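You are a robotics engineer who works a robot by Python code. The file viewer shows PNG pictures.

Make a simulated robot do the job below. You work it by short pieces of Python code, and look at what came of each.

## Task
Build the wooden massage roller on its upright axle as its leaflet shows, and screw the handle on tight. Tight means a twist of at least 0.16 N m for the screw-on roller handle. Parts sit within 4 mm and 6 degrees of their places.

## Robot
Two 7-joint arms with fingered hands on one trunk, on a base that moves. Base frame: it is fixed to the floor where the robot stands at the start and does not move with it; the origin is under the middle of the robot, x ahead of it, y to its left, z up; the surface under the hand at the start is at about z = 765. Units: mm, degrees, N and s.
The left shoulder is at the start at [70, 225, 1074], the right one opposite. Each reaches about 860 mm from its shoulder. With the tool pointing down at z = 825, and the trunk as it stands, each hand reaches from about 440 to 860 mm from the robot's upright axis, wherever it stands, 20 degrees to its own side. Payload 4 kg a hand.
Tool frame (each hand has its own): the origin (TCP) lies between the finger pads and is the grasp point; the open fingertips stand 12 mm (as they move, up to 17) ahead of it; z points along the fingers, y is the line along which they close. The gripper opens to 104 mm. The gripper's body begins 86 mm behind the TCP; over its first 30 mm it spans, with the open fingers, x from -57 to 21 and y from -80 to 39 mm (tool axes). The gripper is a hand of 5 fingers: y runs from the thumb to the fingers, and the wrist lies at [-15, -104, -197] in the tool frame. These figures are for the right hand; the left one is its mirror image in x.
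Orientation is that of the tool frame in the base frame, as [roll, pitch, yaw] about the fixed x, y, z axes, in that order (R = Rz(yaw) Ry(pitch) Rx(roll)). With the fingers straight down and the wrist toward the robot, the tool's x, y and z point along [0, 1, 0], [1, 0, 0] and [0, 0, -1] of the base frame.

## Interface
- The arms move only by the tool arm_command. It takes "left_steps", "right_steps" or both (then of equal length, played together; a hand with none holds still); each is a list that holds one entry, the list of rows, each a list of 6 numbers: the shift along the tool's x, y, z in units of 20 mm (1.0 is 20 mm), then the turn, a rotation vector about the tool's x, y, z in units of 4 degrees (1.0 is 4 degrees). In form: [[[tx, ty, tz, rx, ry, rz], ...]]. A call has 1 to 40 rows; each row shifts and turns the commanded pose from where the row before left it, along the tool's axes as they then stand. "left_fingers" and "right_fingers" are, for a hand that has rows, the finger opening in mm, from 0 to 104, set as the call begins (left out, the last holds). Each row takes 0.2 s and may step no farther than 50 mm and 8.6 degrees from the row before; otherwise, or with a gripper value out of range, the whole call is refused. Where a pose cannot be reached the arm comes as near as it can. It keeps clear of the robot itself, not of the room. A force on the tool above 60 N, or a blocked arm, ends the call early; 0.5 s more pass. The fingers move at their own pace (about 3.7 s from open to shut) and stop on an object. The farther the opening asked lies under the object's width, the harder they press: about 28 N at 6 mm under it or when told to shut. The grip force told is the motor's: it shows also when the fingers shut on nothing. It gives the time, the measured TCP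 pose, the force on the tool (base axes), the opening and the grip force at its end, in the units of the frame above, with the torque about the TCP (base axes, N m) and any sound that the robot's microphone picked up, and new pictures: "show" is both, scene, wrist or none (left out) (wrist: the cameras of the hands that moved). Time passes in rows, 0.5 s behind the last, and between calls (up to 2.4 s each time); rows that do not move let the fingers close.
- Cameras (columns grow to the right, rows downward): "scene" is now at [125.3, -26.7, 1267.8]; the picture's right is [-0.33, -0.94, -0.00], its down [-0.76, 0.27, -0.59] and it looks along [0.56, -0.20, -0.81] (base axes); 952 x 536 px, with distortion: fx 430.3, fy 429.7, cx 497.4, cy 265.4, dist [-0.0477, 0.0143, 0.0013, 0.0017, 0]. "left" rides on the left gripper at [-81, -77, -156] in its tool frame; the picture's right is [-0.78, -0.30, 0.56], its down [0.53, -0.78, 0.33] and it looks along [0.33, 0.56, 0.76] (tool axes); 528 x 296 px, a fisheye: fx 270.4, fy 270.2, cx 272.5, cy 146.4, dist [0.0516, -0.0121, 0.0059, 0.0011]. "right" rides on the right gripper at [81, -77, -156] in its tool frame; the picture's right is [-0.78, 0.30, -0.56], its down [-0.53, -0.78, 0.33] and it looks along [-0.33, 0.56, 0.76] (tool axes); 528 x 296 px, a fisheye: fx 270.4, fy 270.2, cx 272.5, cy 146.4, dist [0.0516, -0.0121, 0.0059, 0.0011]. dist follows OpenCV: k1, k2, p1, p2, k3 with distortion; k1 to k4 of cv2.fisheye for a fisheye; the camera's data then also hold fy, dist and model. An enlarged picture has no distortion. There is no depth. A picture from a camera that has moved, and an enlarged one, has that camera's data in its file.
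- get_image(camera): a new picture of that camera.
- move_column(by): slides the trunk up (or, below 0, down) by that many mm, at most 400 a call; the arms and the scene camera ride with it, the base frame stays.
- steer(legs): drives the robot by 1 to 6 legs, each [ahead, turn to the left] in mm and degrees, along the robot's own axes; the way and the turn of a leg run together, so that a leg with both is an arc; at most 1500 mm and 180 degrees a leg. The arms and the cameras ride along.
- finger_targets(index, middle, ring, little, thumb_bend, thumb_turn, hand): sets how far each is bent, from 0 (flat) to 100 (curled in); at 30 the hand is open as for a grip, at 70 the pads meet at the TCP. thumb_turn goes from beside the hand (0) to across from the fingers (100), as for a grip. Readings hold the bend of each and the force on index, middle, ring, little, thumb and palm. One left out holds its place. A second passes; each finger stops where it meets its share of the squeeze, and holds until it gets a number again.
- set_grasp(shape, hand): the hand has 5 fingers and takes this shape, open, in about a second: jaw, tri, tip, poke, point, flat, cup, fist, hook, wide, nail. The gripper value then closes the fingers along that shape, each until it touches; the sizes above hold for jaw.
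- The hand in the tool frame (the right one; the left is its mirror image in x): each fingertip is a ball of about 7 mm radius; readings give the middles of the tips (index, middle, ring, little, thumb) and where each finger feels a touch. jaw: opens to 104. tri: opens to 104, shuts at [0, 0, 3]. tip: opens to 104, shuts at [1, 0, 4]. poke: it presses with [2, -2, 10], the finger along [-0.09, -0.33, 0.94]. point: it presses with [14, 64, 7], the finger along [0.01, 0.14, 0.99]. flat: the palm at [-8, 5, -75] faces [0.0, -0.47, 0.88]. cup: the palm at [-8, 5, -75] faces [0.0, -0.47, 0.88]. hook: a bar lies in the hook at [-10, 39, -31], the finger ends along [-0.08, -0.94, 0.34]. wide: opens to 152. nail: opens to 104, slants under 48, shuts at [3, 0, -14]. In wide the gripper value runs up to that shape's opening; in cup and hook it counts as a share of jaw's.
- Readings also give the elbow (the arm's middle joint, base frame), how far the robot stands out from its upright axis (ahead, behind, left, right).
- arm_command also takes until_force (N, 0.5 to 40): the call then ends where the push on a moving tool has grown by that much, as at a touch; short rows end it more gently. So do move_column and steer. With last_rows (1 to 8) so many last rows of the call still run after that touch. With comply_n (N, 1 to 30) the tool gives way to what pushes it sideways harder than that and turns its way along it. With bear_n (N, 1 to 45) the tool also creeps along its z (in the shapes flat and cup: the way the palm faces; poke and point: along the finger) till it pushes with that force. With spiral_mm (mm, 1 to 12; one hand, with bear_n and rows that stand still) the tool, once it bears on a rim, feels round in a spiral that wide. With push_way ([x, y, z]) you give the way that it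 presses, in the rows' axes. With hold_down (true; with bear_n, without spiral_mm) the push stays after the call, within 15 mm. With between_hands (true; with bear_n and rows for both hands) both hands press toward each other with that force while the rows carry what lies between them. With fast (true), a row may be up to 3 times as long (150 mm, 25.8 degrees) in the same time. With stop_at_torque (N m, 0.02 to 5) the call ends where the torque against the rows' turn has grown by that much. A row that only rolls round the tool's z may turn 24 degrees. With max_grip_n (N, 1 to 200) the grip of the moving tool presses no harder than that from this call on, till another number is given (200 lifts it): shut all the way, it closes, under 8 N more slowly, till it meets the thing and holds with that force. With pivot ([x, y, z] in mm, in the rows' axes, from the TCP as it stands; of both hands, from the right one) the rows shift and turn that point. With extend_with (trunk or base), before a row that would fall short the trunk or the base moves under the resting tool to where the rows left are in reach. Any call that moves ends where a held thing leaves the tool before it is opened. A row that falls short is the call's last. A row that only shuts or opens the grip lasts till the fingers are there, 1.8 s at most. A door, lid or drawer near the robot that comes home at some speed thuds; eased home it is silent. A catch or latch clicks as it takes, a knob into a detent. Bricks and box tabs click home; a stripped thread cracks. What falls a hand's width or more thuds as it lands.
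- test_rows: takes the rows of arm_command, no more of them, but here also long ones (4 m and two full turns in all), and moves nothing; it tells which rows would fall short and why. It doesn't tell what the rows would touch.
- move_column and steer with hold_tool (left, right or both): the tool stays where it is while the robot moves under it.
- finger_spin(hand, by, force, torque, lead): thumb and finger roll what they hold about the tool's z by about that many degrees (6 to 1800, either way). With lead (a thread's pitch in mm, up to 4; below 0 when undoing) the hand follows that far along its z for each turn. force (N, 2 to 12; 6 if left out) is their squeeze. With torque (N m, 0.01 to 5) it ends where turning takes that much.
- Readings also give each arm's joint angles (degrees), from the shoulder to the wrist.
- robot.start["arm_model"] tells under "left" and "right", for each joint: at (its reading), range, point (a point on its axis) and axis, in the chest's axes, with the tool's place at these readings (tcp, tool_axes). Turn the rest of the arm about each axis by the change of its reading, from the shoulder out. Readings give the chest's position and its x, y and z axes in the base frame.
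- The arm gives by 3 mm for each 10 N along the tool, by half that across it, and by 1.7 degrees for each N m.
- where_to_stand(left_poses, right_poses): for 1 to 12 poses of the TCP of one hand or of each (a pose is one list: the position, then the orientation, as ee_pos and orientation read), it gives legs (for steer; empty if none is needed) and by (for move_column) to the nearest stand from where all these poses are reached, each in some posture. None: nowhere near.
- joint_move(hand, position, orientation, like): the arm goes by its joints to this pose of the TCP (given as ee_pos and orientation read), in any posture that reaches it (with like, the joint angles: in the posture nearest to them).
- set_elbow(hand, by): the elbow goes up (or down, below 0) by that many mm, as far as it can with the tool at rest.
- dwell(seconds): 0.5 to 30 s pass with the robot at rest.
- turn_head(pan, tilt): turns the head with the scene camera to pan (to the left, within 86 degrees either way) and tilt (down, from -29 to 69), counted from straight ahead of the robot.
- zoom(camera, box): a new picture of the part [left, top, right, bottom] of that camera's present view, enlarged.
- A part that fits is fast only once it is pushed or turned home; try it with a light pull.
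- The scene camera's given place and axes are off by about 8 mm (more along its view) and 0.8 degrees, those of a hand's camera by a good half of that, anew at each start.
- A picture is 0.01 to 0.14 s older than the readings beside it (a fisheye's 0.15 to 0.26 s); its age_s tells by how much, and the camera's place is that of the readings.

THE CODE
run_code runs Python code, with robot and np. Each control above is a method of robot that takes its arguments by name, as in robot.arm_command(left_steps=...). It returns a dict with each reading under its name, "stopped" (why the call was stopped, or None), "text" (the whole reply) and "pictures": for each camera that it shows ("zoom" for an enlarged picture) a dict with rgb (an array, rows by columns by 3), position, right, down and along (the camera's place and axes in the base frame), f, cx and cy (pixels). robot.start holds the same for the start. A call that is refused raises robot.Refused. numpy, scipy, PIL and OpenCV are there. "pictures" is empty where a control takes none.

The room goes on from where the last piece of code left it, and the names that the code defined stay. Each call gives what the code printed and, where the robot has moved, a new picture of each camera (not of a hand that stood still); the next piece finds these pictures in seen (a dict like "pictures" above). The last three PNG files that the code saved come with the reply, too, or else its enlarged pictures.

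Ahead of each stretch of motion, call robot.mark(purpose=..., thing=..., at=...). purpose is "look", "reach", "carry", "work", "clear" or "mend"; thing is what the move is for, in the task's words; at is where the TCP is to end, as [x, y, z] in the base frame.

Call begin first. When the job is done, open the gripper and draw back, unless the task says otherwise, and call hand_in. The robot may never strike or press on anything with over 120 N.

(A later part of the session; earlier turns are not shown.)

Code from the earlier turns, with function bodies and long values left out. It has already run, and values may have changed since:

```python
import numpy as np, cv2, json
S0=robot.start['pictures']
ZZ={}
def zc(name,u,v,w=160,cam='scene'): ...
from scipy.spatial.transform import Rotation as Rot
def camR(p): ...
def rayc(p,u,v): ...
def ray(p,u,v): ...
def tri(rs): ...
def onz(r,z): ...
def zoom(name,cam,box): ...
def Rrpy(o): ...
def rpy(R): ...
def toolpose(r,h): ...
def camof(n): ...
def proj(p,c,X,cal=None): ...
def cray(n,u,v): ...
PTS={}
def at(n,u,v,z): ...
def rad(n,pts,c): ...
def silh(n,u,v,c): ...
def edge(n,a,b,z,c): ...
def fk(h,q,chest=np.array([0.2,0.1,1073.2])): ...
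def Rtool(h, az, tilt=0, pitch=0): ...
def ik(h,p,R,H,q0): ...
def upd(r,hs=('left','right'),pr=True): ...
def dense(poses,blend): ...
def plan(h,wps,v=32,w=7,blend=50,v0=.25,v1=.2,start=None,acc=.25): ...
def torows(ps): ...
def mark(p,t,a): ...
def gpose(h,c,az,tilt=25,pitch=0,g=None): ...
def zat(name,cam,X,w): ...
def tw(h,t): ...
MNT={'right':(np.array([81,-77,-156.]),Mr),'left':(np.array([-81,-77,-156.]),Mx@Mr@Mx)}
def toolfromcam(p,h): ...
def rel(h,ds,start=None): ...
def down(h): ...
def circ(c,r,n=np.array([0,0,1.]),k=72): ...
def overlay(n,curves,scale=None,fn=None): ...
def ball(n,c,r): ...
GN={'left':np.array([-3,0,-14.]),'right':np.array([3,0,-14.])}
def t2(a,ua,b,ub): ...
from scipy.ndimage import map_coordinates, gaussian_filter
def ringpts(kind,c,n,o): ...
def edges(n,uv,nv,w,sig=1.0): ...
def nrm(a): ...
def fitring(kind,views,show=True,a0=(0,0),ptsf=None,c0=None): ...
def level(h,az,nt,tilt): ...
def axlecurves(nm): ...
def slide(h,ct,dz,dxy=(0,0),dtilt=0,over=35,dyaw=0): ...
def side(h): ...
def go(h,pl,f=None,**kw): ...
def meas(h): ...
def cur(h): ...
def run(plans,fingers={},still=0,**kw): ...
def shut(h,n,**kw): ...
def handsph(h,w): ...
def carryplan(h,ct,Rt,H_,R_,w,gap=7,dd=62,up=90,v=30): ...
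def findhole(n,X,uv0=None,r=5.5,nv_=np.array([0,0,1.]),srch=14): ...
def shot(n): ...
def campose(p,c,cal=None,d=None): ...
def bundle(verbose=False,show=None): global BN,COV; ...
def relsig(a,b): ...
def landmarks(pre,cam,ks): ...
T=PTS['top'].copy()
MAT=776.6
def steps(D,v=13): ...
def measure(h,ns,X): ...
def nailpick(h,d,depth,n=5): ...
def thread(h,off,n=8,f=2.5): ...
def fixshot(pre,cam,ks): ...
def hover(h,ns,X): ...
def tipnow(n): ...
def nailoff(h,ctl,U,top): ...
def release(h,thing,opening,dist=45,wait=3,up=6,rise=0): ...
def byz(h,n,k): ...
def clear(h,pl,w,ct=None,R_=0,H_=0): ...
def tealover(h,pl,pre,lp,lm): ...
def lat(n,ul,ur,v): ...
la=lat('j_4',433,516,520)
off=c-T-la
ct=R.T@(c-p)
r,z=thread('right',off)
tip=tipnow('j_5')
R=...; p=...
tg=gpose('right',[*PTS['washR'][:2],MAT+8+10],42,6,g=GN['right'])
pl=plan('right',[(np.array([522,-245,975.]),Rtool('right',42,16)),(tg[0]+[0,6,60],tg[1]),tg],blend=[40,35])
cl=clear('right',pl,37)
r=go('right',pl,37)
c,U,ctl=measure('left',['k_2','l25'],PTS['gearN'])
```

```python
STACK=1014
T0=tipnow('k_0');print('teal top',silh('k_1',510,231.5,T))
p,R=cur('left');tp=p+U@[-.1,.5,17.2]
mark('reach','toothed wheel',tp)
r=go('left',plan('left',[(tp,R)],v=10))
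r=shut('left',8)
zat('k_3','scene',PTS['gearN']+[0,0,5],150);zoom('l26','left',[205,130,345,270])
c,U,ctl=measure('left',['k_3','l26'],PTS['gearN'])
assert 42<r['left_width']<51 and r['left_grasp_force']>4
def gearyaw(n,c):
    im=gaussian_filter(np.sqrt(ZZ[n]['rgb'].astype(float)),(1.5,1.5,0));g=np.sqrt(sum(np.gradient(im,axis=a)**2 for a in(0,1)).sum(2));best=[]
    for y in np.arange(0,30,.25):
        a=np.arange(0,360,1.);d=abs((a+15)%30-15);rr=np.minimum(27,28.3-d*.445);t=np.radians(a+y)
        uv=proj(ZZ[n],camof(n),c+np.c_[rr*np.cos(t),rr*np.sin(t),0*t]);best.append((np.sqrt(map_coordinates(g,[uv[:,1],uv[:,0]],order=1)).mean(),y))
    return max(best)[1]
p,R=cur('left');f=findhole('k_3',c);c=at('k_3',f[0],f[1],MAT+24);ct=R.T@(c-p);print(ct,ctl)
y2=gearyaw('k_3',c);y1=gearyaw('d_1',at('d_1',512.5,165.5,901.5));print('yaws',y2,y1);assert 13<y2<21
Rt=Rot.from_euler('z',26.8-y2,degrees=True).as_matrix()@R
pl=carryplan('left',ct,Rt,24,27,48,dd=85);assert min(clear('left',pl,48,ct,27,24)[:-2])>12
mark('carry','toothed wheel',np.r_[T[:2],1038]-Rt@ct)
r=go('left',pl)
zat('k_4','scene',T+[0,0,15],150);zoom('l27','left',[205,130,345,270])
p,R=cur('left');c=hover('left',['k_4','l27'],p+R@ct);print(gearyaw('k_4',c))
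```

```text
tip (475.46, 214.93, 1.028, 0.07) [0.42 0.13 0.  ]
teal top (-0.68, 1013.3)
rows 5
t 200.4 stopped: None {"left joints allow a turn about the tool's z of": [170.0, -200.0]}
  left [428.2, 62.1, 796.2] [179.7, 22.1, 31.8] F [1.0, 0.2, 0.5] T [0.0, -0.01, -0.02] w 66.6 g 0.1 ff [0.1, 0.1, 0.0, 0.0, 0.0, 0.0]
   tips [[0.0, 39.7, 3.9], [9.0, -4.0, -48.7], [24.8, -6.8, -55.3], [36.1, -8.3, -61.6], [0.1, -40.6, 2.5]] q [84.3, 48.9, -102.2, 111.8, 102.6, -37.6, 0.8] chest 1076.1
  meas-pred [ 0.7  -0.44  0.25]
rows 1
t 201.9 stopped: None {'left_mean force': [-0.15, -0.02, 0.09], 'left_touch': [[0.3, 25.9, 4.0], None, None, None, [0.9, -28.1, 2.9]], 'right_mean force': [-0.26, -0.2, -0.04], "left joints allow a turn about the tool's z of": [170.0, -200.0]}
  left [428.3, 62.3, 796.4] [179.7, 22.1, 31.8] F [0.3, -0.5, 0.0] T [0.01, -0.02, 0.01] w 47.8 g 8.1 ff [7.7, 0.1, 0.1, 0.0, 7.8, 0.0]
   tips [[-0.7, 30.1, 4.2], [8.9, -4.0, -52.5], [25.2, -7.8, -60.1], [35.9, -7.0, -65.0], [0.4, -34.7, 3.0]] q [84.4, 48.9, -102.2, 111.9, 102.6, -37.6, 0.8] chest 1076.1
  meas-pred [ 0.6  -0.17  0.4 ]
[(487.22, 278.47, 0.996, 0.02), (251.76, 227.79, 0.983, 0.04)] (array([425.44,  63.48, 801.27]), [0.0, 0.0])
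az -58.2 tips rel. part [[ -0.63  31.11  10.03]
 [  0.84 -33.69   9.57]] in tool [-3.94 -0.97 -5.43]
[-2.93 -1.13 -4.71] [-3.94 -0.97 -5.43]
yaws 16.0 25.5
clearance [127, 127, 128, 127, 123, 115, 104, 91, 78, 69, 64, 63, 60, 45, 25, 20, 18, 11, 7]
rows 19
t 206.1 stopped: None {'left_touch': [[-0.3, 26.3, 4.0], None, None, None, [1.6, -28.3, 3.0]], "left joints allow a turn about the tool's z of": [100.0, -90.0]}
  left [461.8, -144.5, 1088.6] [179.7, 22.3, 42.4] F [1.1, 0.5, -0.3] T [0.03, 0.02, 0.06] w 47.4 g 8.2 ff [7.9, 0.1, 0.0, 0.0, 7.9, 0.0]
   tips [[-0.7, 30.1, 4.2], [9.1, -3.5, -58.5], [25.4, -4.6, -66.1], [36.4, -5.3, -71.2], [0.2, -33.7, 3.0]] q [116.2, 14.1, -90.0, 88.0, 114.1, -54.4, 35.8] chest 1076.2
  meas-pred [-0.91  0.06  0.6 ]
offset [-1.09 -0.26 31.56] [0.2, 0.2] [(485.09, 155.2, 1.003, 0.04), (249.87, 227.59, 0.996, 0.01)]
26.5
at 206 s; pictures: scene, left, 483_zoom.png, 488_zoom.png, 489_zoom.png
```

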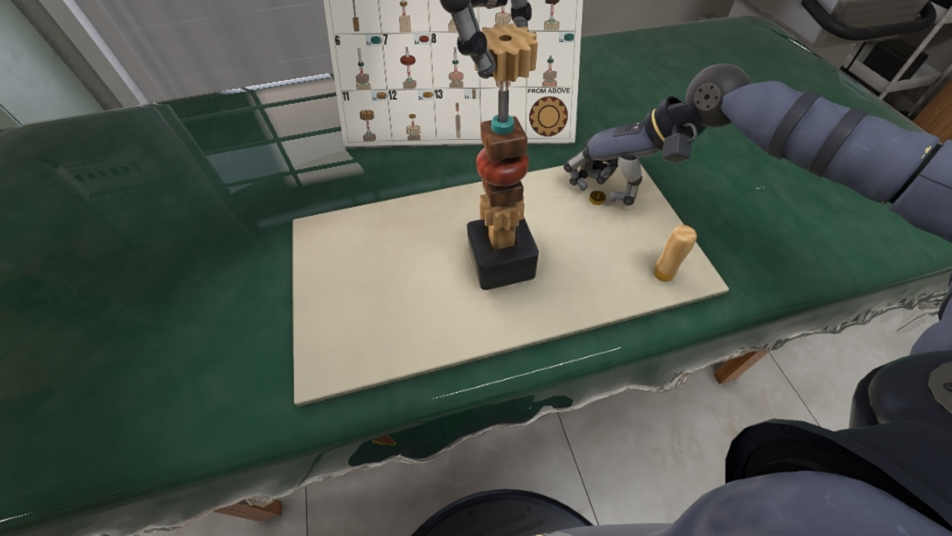

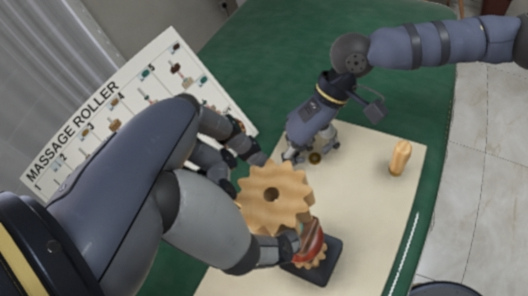

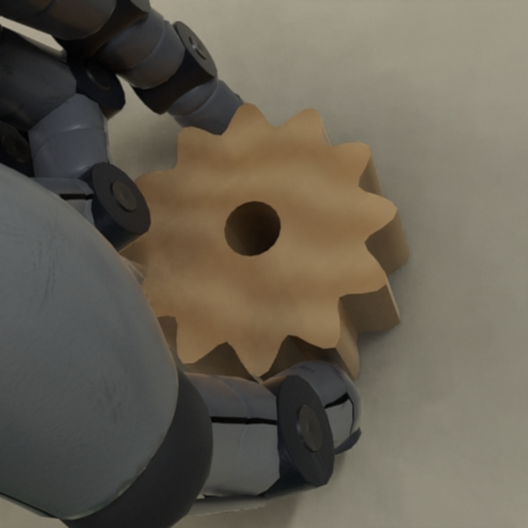

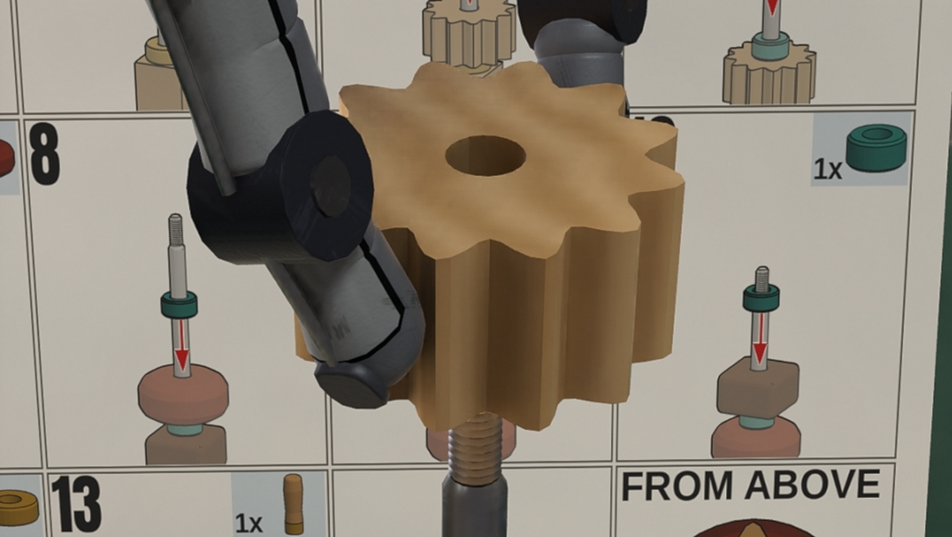

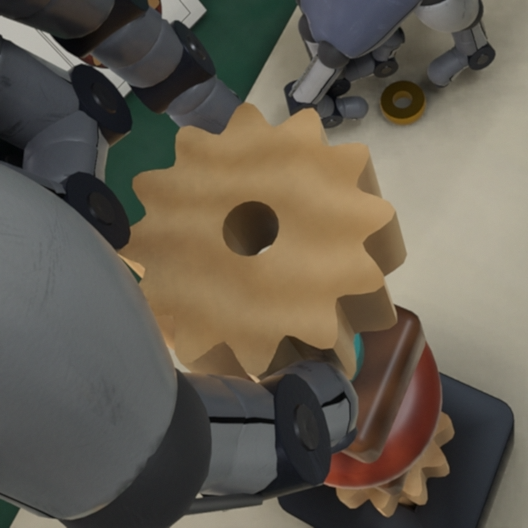

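```python
fixshot('l27','left',['washR']);c=hover('left',['k_4','l27'],c);off=c-T0;print(off)
assert np.linalg.norm(off[:2])<3
p,R=cur('left');ct=R.T@(c-p)
r,z=thread('left',off,9,3)
tip=tipnow('k_5')
if r['stopped'] is None and np.linalg.norm(tip-T)<2.5:
    r=go('left',slide('left',ct,np.array([.25,.35,.22,.12,.06])*(z-1037.9),(T0-tip)[:2],over=10))
    p,R=cur('left');print(p+R@ct);zat('k_6','scene',p+R@ct-[0,0,15],170)
```

```text
shot [-0.43 -0.48  0.09  0.09 -0.08 -0.01]
offset [ 0.23 -0.75 30.88] [0.1, 0.1] [(485.12, 155.19, 1.0, 0.01), (249.93, 227.63, 0.991, 0.02)]
[-0.19 -0.88 30.88]
rows 11
t 208.8 stopped: None {'left_touch': [[0.1, 25.8, 3.6], None, None, None, [0.5, -27.7, 3.3]], "left joints allow a turn about the tool's z of": [110.0, -90.0]}
  left [463.0, -142.0, 1049.8] [179.7, 22.3, 42.4] F [-1.0, 0.8, -0.4] T [0.02, 0.0, 0.02] w 47.4 g 7.8 ff [8.0, 0.1, 0.0, 0.0, 8.0, 0.0]
   tips [[-0.7, 30.1, 4.2], [9.1, -3.5, -58.5], [25.4, -4.6, -66.1], [36.4, -5.3, -71.2], [0.2, -33.7, 3.0]] q [113.1, 15.1, -92.3, 91.9, 109.9, -50.5, 37.8] chest 1076.2
  meas-pred [-0.22  0.39  0.99]
tip (474.7, 218.74, 1.021, 0.02) [-0.18  0.39  0.  ]
rows 5
t 210.2 stopped: None {'left_touch': [[0.4, 25.4, 4.3], None, None, None, [0.9, -27.7, 3.1]], "left joints allow a turn about the tool's z of": [110.0, -90.0]}
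  left [462.4, -143.1, 1034.0] [179.7, 22.3, 42.4] F [0.6, -0.7, -0.3] T [0.01, 0.0, 0.02] w 47.4 g 7.8 ff [7.9, 0.0, 0.1, 0.1, 7.8, 0.0]
   tips [[-0.7, 30.1, 4.2], [9.1, -3.5, -58.5], [25.4, -4.6, -66.1], [36.4, -5.3, -71.2], [0.2, -33.7, 3.0]] q [112.7, 15.2, -94.4, 93.0, 109.2, -48.0, 38.1] chest 1076.2
  meas-pred [-0.56 -0.7   1.08]
[ 461.11 -143.09 1038.52]
at 210 s; pictures: scene, left, 492_zoom.png, 496_zoom.png, 501_zoom.png
```

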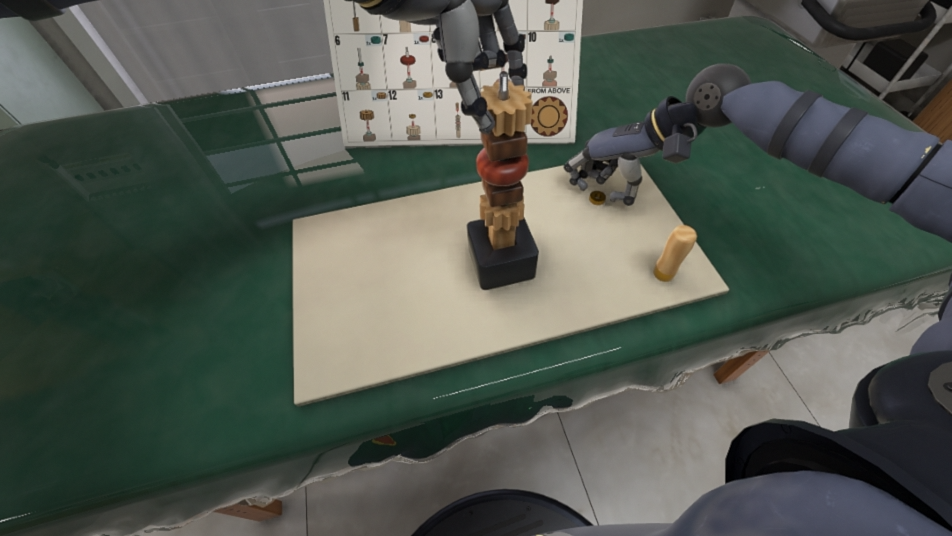

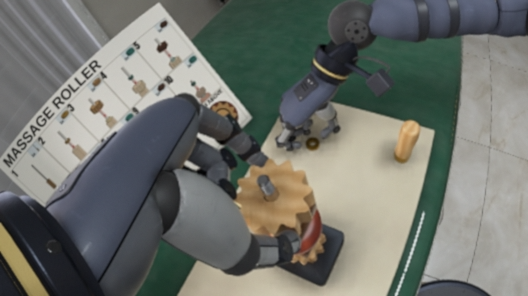

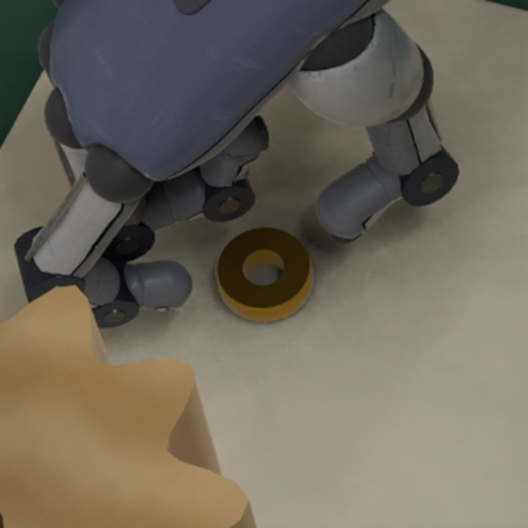

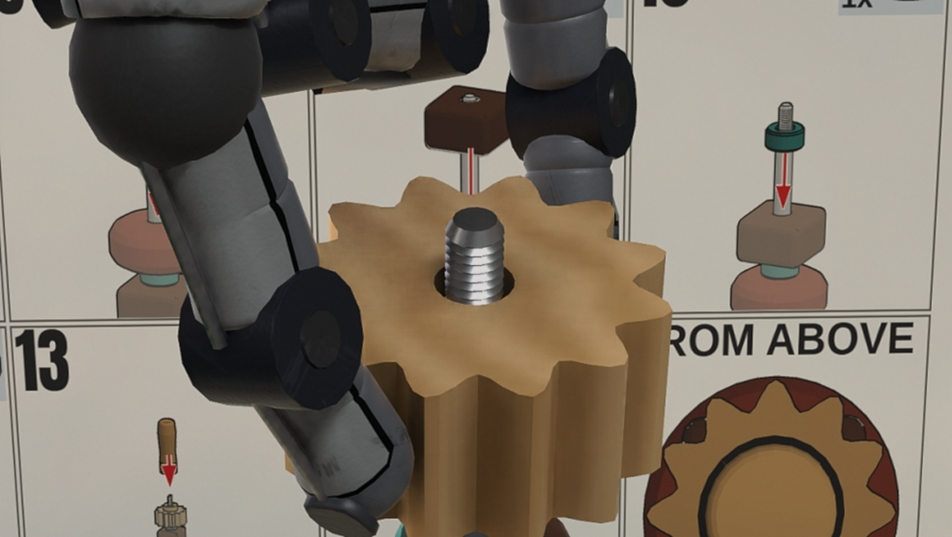

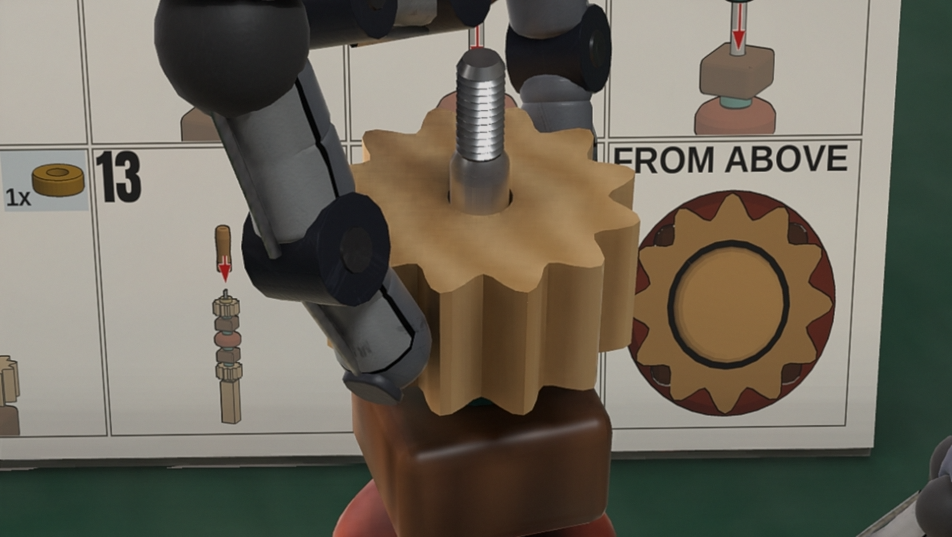

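```python
STACK=1038
p,R=cur('left');rest=(np.array([548,30,1030.]),Rtool('left',-78,22,-24))
fake=dict(S0['left']);fake.pop('_R',None);Rc=rest[1]@MNT['left'][1];fake.update(position=rest[0]+rest[1]@MNT['left'][0],right=Rc[:,0],down=Rc[:,1],along=Rc[:,2])
print(fake['position'],proj(fake,'left',np.array([T+[0,0,100],T,T-[0,0,230]])))
pl=plan('left',[(p+side('left')*75+[0,0,5],R),rest],blend=30,v=26,v0=.2);pl=[pl[0]]*3+pl;cl=clear('left',pl,66);print(cl);assert min(cl)>2
mark('clear','toothed wheel',rest[0])
r=go('left',pl,70)
zat('l28','left',T-[0,0,90],230)
zat('m_2','scene',PTS['washR']+[0,0,10],120);zoom('r16','right',[230,140,330,240])
c,U,ctl=measure('right',['m_2','r16'],PTS['washR']);d,dep=nailoff('right',ctl,U,0);nailoff('right',byz('right','r16','washR'),U,0)
```

```text
[ 502.28  164.96 1158.54] [[311.71 -39.87]
 [337.16  47.15]
 [366.61 188.2 ]]
[3, 3, 3, 3, 4, 9, 21, 39, 55, 68, 81, 95, 109, 120, 127]
rows 15
t 214.4 stopped: None {"left joints allow a turn about the tool's z of": [60.0, -190.0]}
  left [548.1, 30.2, 1028.7] [154.4, 20.0, 2.9] F [-0.7, 0.2, 0.9] T [-0.01, -0.02, -0.03] w 73.0 g 0.1 ff [0.0, 0.0, 0.1, 0.0, 0.0, 0.0]
   tips [[-0.1, 42.5, 3.5], [9.5, -4.2, -48.0], [24.6, -6.9, -55.7], [35.8, -7.7, -62.1], [-0.3, -43.8, 3.2]] q [86.1, 32.9, -69.5, 74.5, 135.5, -69.9, -36.8] chest 1075.2
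  meas-pred [-0.49  1.55 -0.74]
[(465.29, 306.75, 1.014, 0.06), (240.4, 258.48, 1.013, 0.01)] (array([ 526.96, -327.27,  785.85]), [0.1, 0.1])
az 42.1 tips rel. part [[ -0.58  26.16  -8.23]
 [ -3.03 -25.04  -8.52]] in tool [ 2.18 -0.56 -5.68]
shift [0.12 0.14 8.86]
shift [-0.42  0.82 10.03]
at 214 s; pictures: scene, left, 507_zoom.png, 509_zoom.png, 510_zoom.png
```

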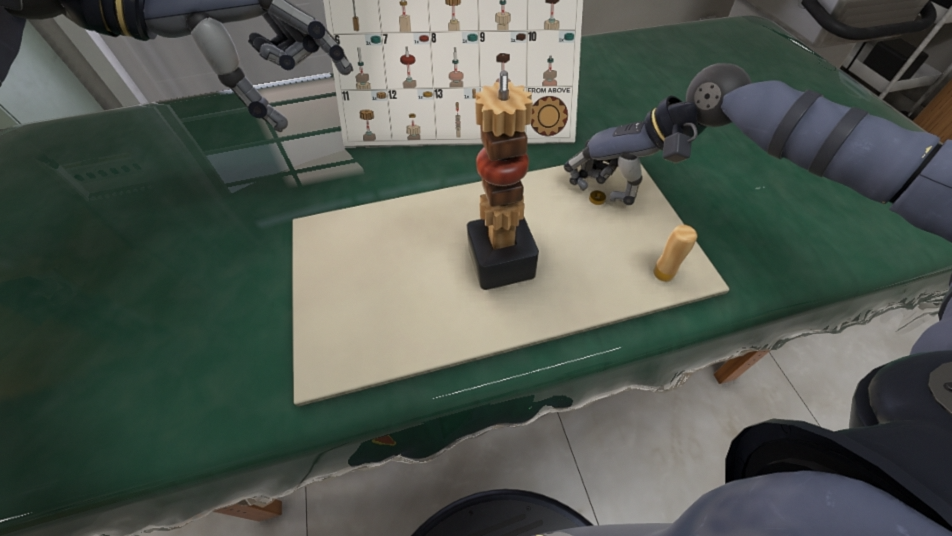

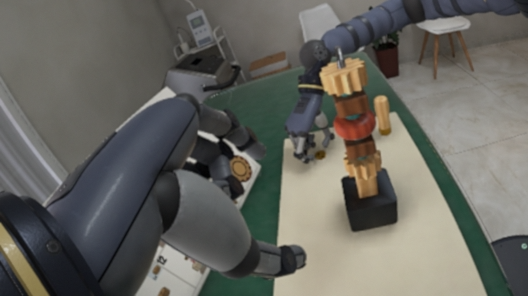

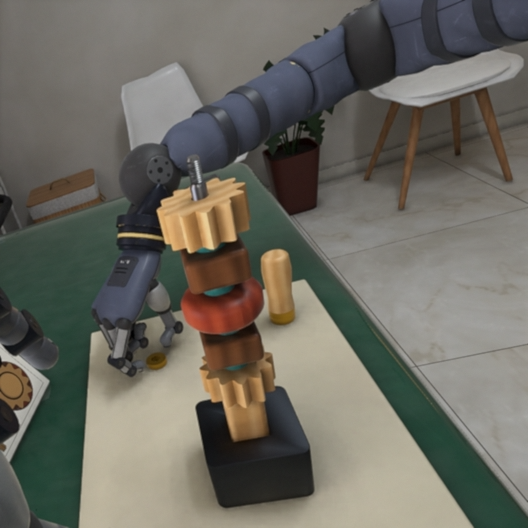

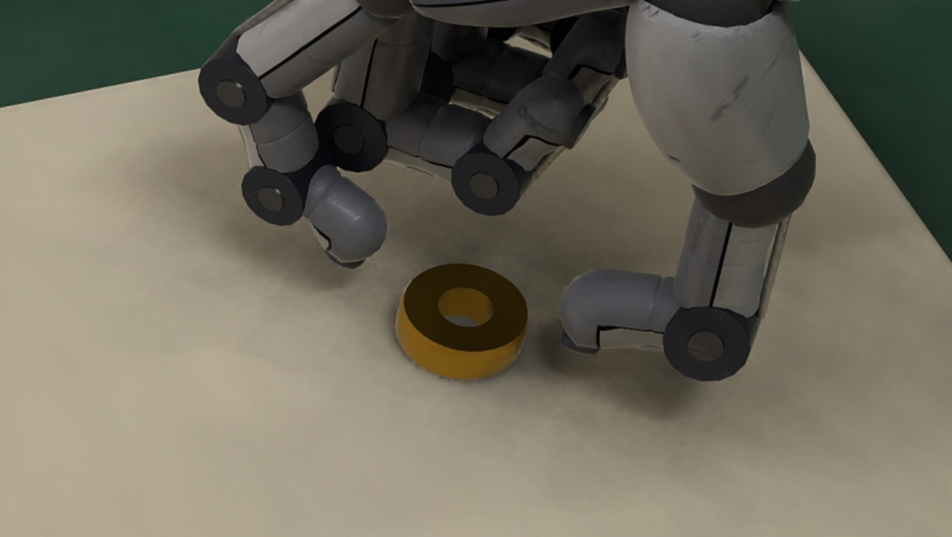

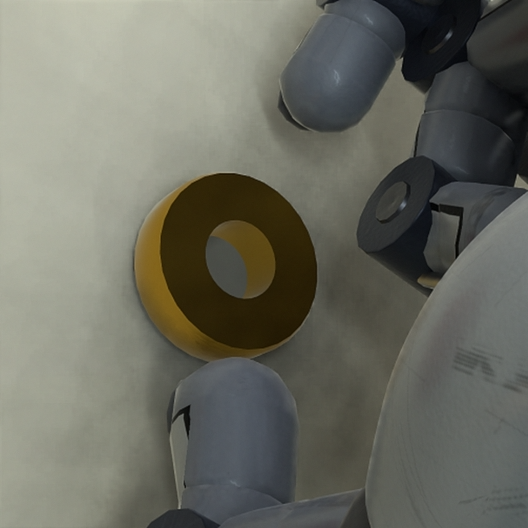

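```python
mark('reach','brass washer',cur('right')[0]-[0,0,9.5])
r=nailpick('right',U@[.15,.1,0],9.3)
zat('m_3','scene',PTS['washR']+[0,0,10],120);zoom('r17','right',[230,140,330,240])
c,U,ctl=measure('right',['m_3','r17'],PTS['washR'])
assert np.linalg.norm(ctl-[3,-.5,-14.3])<2.2 and 18<r['right_width']<25
c0,n0,_=fitring('wash',{k:findhole(k,c)[:2] for k in ['m_3','r17']},False)
mark('carry','brass washer',np.r_[T[:2],1032])
r=run({'right':rel('right',[[0,0,4],[0,0,8],[0,0,8]])})
zat('m_4','scene',PTS['washR']+[0,0,28],120);zoom('r18','right',[230,140,330,240])
c,U,ctl=measure('right',['m_4','r18'],c+[0,0,18])
c,n,_=fitring('wash',{k:findhole(k,c)[:2] for k in ['m_4','r18']},False)
```

```text
rows 9
t 216.6 stopped: stopped in row 9 (right hand): the force on the tool changed by as much as was asked; the commanded pose now lies on the row's line, as far along as the tool got {'right_touch': [None, None, None, None, [-3.3, -24.6, -7.1]], "right joints allow a turn about the tool's z of": [180.0, -150.0], 'stopped in row 9 (right hand)': "the force on the tool changed by as much as was asked; the commanded pose now lies on the row's line, as far along as the tool got"}
  right [529.9, -330.4, 770.8] [180.0, -6.1, 132.0] F [-0.3, -0.7, 2.1] T [-0.02, 0.01, 0.02] w 37.0 g 0.1 ff [0.0, 0.1, 0.0, 0.1, 1.7, 0.0]
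   tips [[2.5, 25.6, -13.9], [-9.2, -4.0, -48.2], [-23.5, -6.8, -55.4], [-36.9, -8.8, -61.6], [0.1, -25.6, -14.5]] q [53.1, 68.7, -62.0, 93.7, 97.9, -51.9, -25.8] chest 1075.2
  meas-pred [ 0.48 -1.27  3.19]
rows 1
t 218.4 stopped: None {'right_touch': [[3.3, 12.3, -12.5], None, None, None, [0.9, -14.4, -11.8]], "right joints allow a turn about the tool's z of": [180.0, -150.0]}
  right [529.1, -329.7, 770.2] [179.7, -6.1, 132.1] F [-0.6, -0.7, 5.1] T [0.03, -0.01, 0.02] w 20.7 g 4.9 ff [8.4, 0.1, 0.0, 0.0, 8.2, 0.0]
   tips [[2.2, 17.4, -14.5], [-8.8, -4.9, -54.4], [-25.3, -7.3, -62.5], [-36.0, -7.1, -68.6], [2.8, -18.6, -14.6]] q [52.9, 68.8, -61.9, 93.9, 98.0, -51.6, -26.0] chest 1074.5
  meas-pred [-0.32  0.54 -0.6 ]
[(466.48, 308.19, 1.016, 0.02), (277.68, 237.75, 1.011, 0.05)] (array([ 525.91, -327.03,  786.54]), [0.3, 0.3])
az 42.2 tips rel. part [[ -1.71  18.78   2.67]
 [ -1.12 -17.22   2.63]] in tool [  4.19  -1.37 -17.04]
Traceback (most recent call last):
  File "code69", line 6, in <module>
    assert np.linalg.norm(ctl-[3,-.5,-14.3])<2.2 and 18<r['right_width']<25
           ^^^^^^^^^^^^^^^^^^^^^^^^^^^^^^^^^^^^^^^^^^^^^^^^^^^^^^^^^^^^^^^^
AssertionError
at 218 s; pictures: scene, right, 517_zoom.png, 518_zoom.png
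```

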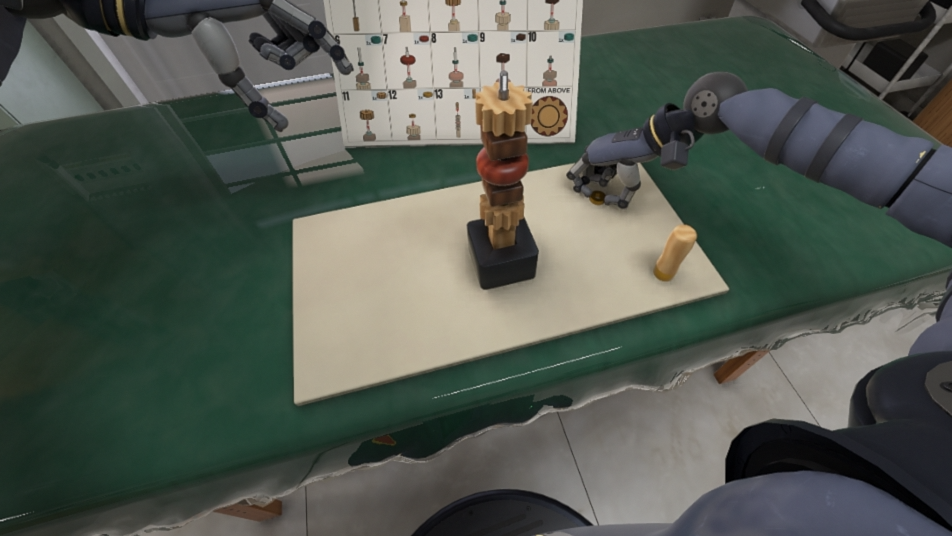

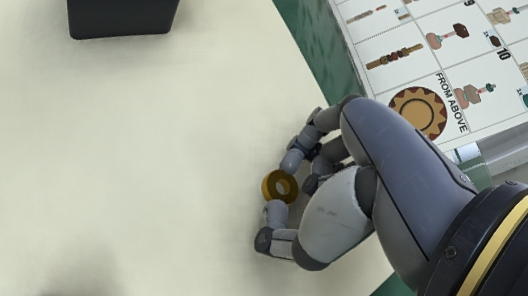

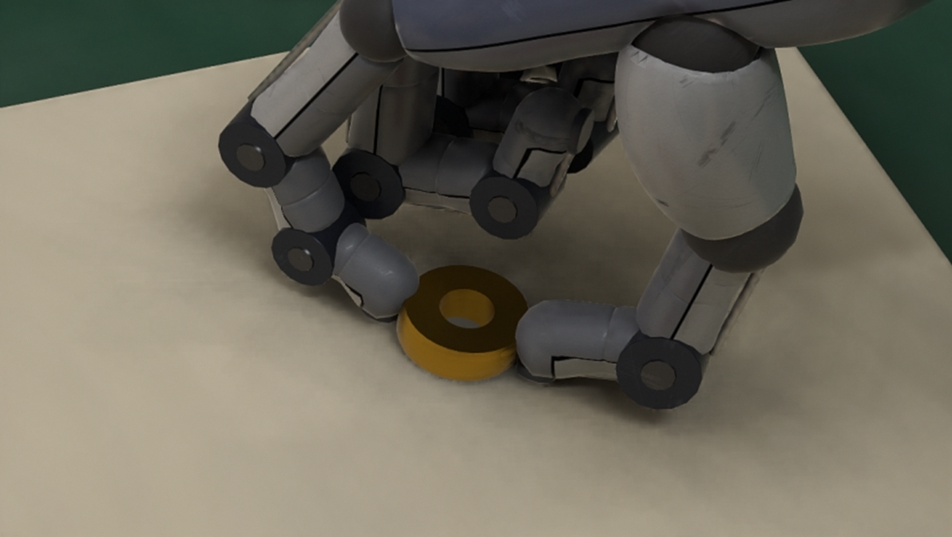

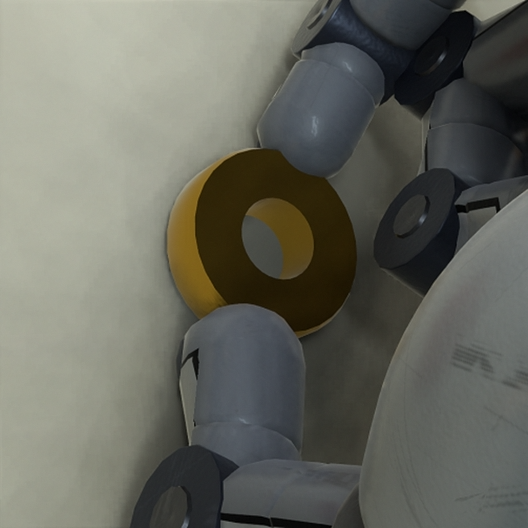

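```python
print(byz('right','r17','washR'))
c0,n0,_=fitring('wash',{k:findhole(k,c)[:2] for k in ['m_3','r17']},False)
mark('carry','brass washer',np.r_[T[:2],1032])
r=run({'right':rel('right',[[0,0,4],[0,0,8],[0,0,8]])})
zat('m_4','scene',PTS['washR']+[0,0,28],120);zoom('r18','right',[230,140,330,240])
c,U,ctl=measure('right',['m_4','r18'],c+[0,0,18])
c,n,_=fitring('wash',{k:findhole(k,c)[:2] for k in ['m_4','r18']},False)
```

```text
[  2.99  -0.09 -15.29]
lean of normal toward x,y [-0.38 -0.17] centre [ 525.91 -327.02  786.57] [0.2, 0.2] depth [5.21 3.22] med res 0.25 {'m_3': array([466.46, 308.06]), 'r17': array([277.66, 237.71])}
rows 3
t 219.4 stopped: None {'right_touch': [[2.4, 12.8, -13.0], None, None, None, [2.0, -13.6, -12.1]], "right joints allow a turn about the tool's z of": [180.0, -150.0]}
  right [529.0, -330.1, 789.5] [-179.9, -6.1, 132.0] F [0.8, -0.4, 0.1] T [0.02, 0.0, 0.01] w 20.0 g 4.9 ff [5.5, 0.1, 0.0, 0.0, 5.1, 0.1]
   tips [[1.6, 17.4, -12.8], [-9.1, -3.6, -56.7], [-25.6, -5.5, -64.4], [-36.6, -6.0, -68.8], [2.8, -18.6, -14.6]] q [54.5, 69.5, -60.9, 95.1, 98.1, -53.9, -24.4] chest 1075.7
  meas-pred [-0.74  0.06 -0.97]
[(467.78, 313.13, 1.018, 0.24), (273.51, 240.03, 1.007, 0.24)] (array([ 526.11, -327.2 ,  803.35]), [0.0, 0.0])
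az 42.1 tips rel. part [[ -1.53  18.03   2.43]
 [ -0.53 -17.98   0.53]] in tool [  3.39  -0.62 -15.07]
lean of normal toward x,y [-1.74 -0.42] centre [ 526.11 -327.2   803.35] [0.0, 0.0] depth [5.96 1.54] med res 0.26 {'m_4': array([467.77, 313.12]), 'r18': array([273.47, 240.07])}
at 219 s; pictures: scene, right, 523_zoom.png, 524_zoom.png
```

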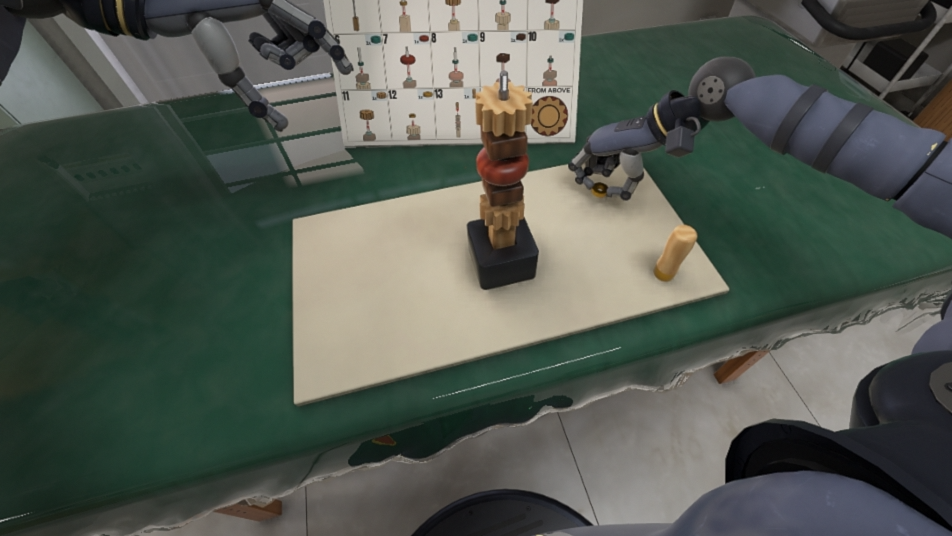

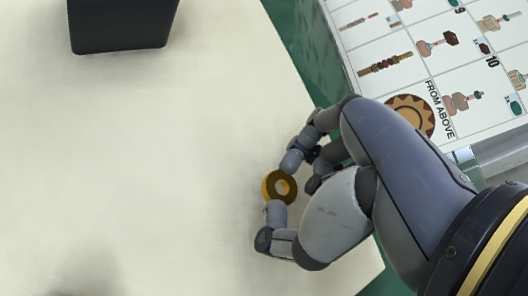

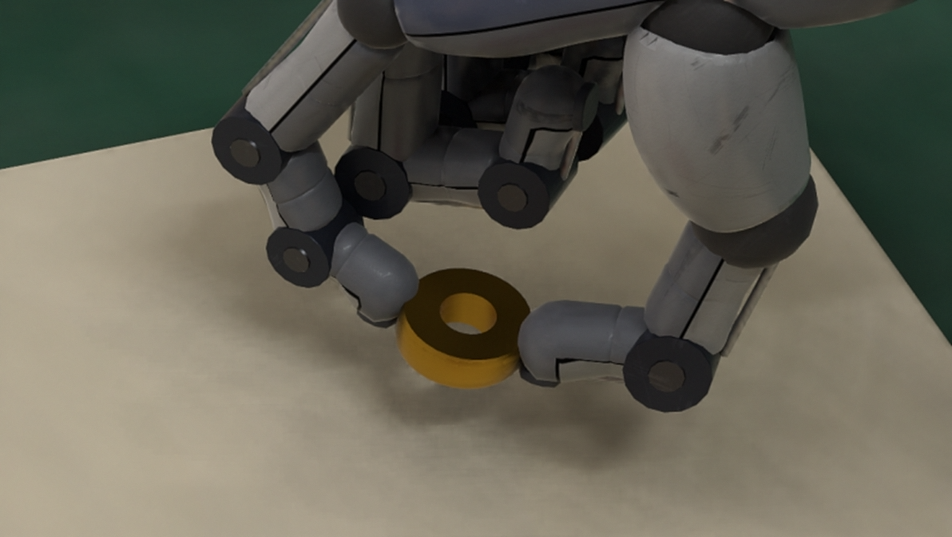

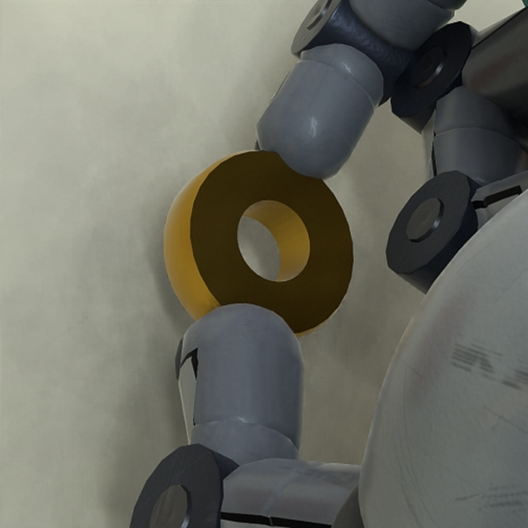

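```python
T0=tipnow('m_0');zoom('l29','left',[295,0,385,90])
n=n-n0+[0,0,1];n/=np.linalg.norm(n);p,R=cur('right');nt=R.T@n;ct=np.array([3.2,-.4,-14.6])
pl=carryplan('right',ct,level('right',42,nt,6),8,12.5,20,gap=7,dd=75,v=28);assert min(clear('right',pl,20,ct,12.5,8)[:-2])>12
r=go('right',pl)
zat('m_5','scene',T+[0,0,0],120);zoom('r19','right',[230,140,330,240]);zoom('l30','left',[295,0,385,90])
p,R=cur('right');cc=hover('right',['m_5','r19'],p+R@ct)
c,n,uv=fitring('wash',{k:findhole(k,cc)[:2] for k in ['m_5','r19']},False)
for nm in ['m_5','l29','l30']: overlay(nm,axlecurves(nm)[:2]+[circ(c,5.5,n)])
```

```text
tip (475.73, 212.7, 1.029, 0.1) [0.21 0.28 0.  ]
clearance [134, 134, 134, 134, 131, 126, 123, 115, 102, 91, 78, 65, 59, 56, 48, 29, 20, 17, 10, 7]
rows 20
t 223.8 stopped: None {'right_touch': [[1.9, 12.3, -10.8], None, None, None, [1.3, -13.7, -11.8]], "right joints allow a turn about the tool's z of": [180.0, -130.0]}
  right [463.9, -143.8, 1061.7] [-178.6, -6.7, 131.9] F [1.0, -0.4, -0.5] T [0.02, -0.03, 0.0] w 21.0 g 5.3 ff [5.6, 0.0, 0.0, 0.0, 5.1, 0.1]
   tips [[2.6, 17.5, -13.8], [-9.1, -3.6, -56.7], [-25.0, -5.0, -64.1], [-36.6, -6.0, -68.8], [3.0, -19.6, -15.4]] q [90.1, 50.3, -54.9, 112.4, 96.1, -87.1, 24.4] chest 1075.8
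  meas-pred [ 1.87  0.29 -2.65]
offset [-2.62 -0.2  17.19] [0.3, 0.3] [(489.38, 132.18, 1.004, 0.14), (273.54, 239.93, 0.994, 0.04)]
lean of normal toward x,y [-0.1  -0.13] centre [ 458.2  -142.5  1080.19] [0.1, 0.1] depth [3.75 7.6 ] med res 0.26 {'m_5': array([482.39, 130.24]), 'r19': array([273.55, 239.94])}
at 224 s; pictures: scene, right, ov_m_5.png, ov_l29.png, ov_l30.png
```

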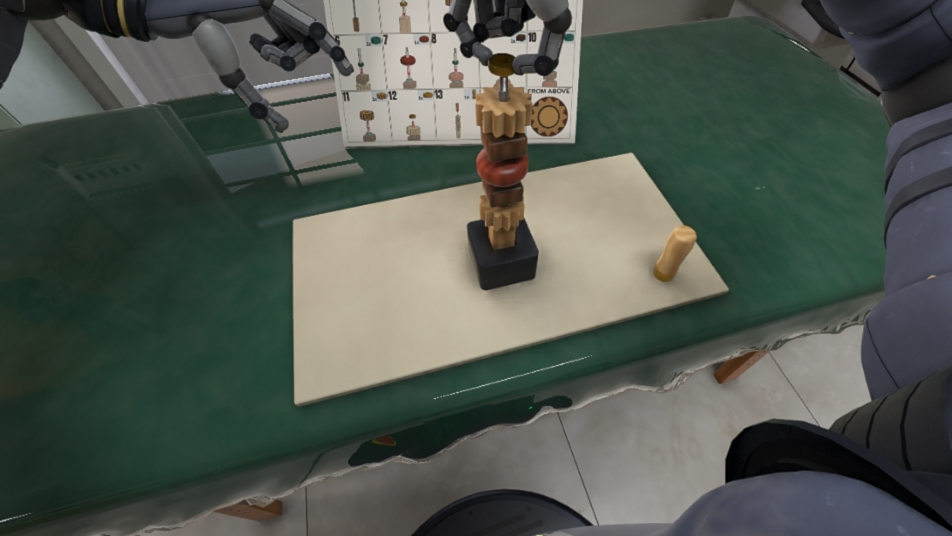

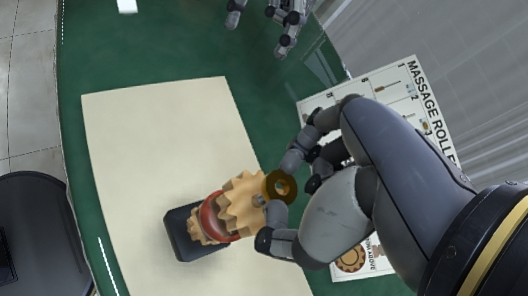

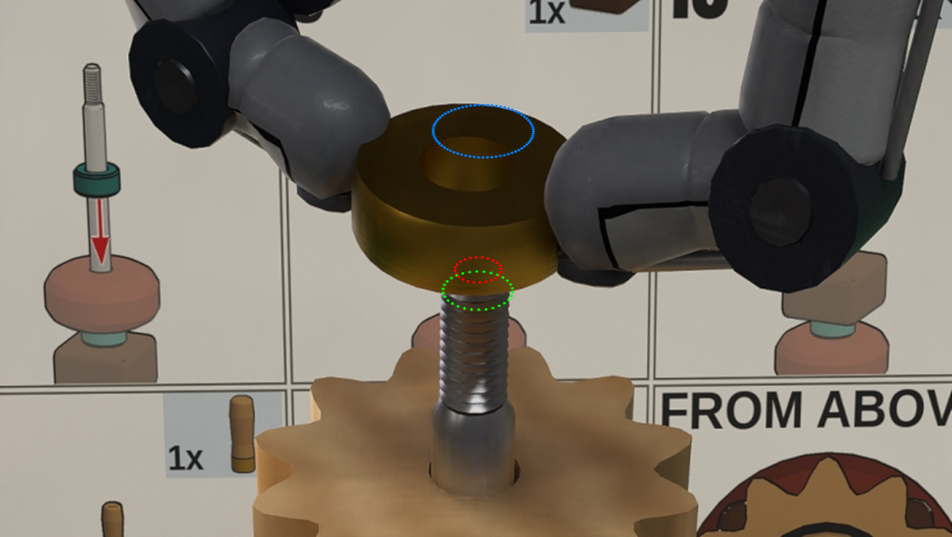

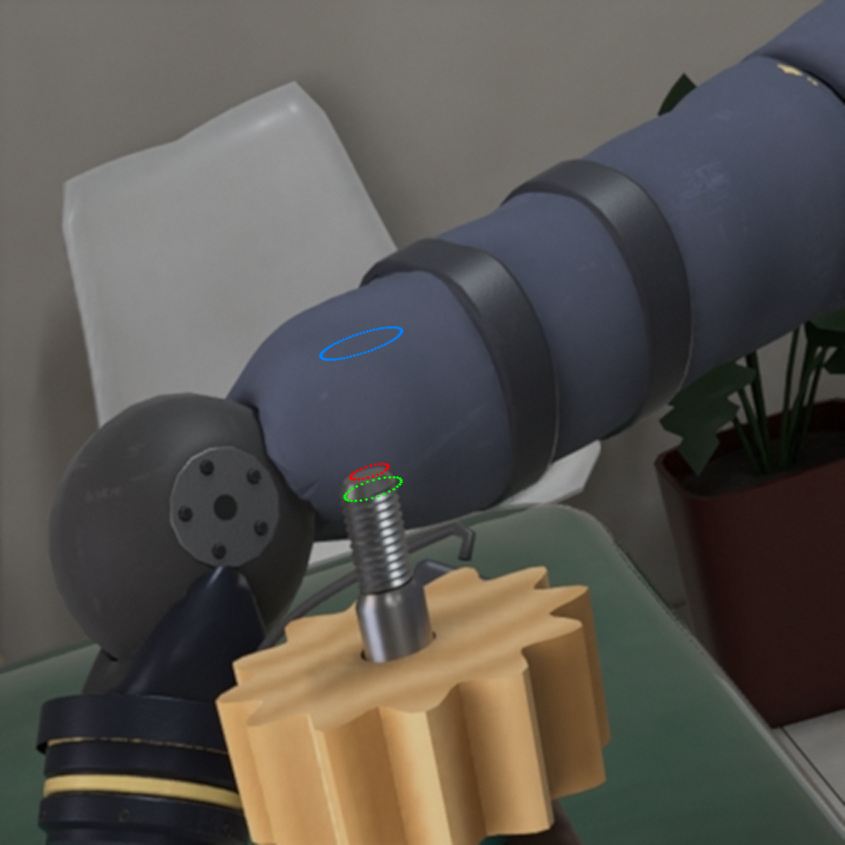

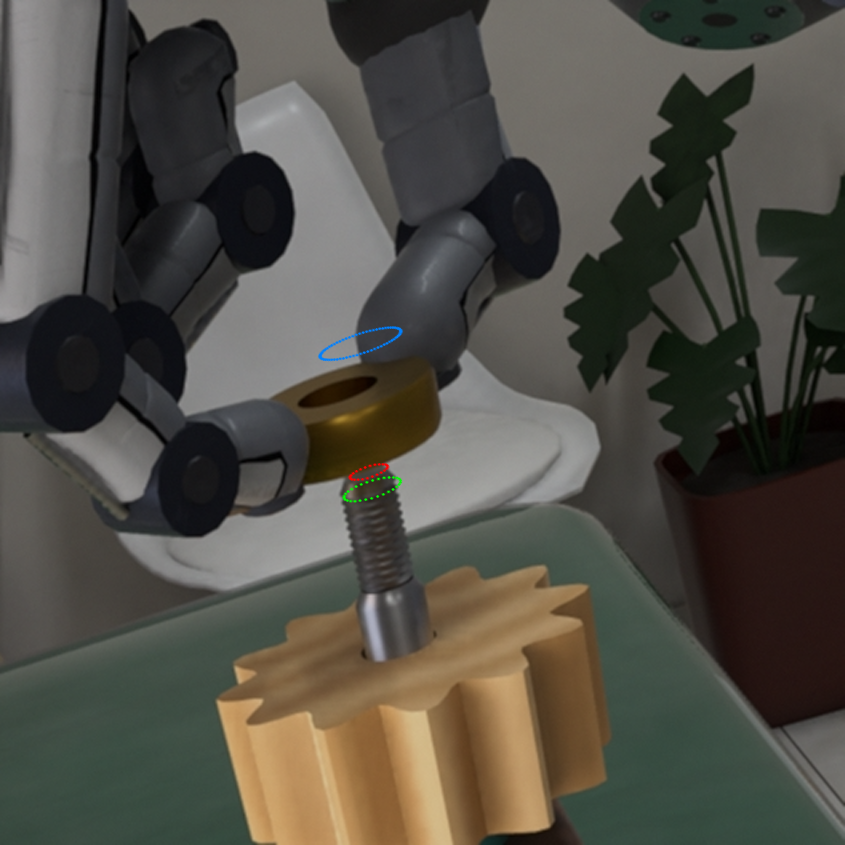

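```python
c,n,uv=fitring('wash',{'m_5':(468,163),'r19':(273.5,240),'l30':(211,245)},True)
Tt=tri([cray('m_0',475.7,212.7),cray('l29',229.5,296)]);c2=tri([cray(k,*uv[k]) for k in ['m_5','l30']]);print(c-T0,Tt,c2,c2[0]-Tt[0],'gear top',silh('m_5',475,471,T0))
```

```text
lean of normal toward x,y [-1.2  -1.01] centre [ 462.11 -142.39 1074.7 ] [0.2, 0.3, 0.5] depth [-1.55  1.4  -0.66] med res 0.29 {'m_5': array([468.55, 163.59]), 'r19': array([273.38, 240.13]), 'l30': array([210.43, 244.64])}
[ 1.58  0.2  11.75] (array([ 460.66, -142.63, 1062.8 ]), [0.1, 0.1]) (array([ 462.29, -142.39, 1074.76]), [0.3, 0.3]) [ 1.62  0.24 11.96] gear top (0.35, 1037.4)
at 224 s; pictures: ov_m_5.png, ov_r19.png, ov_l30.png
```

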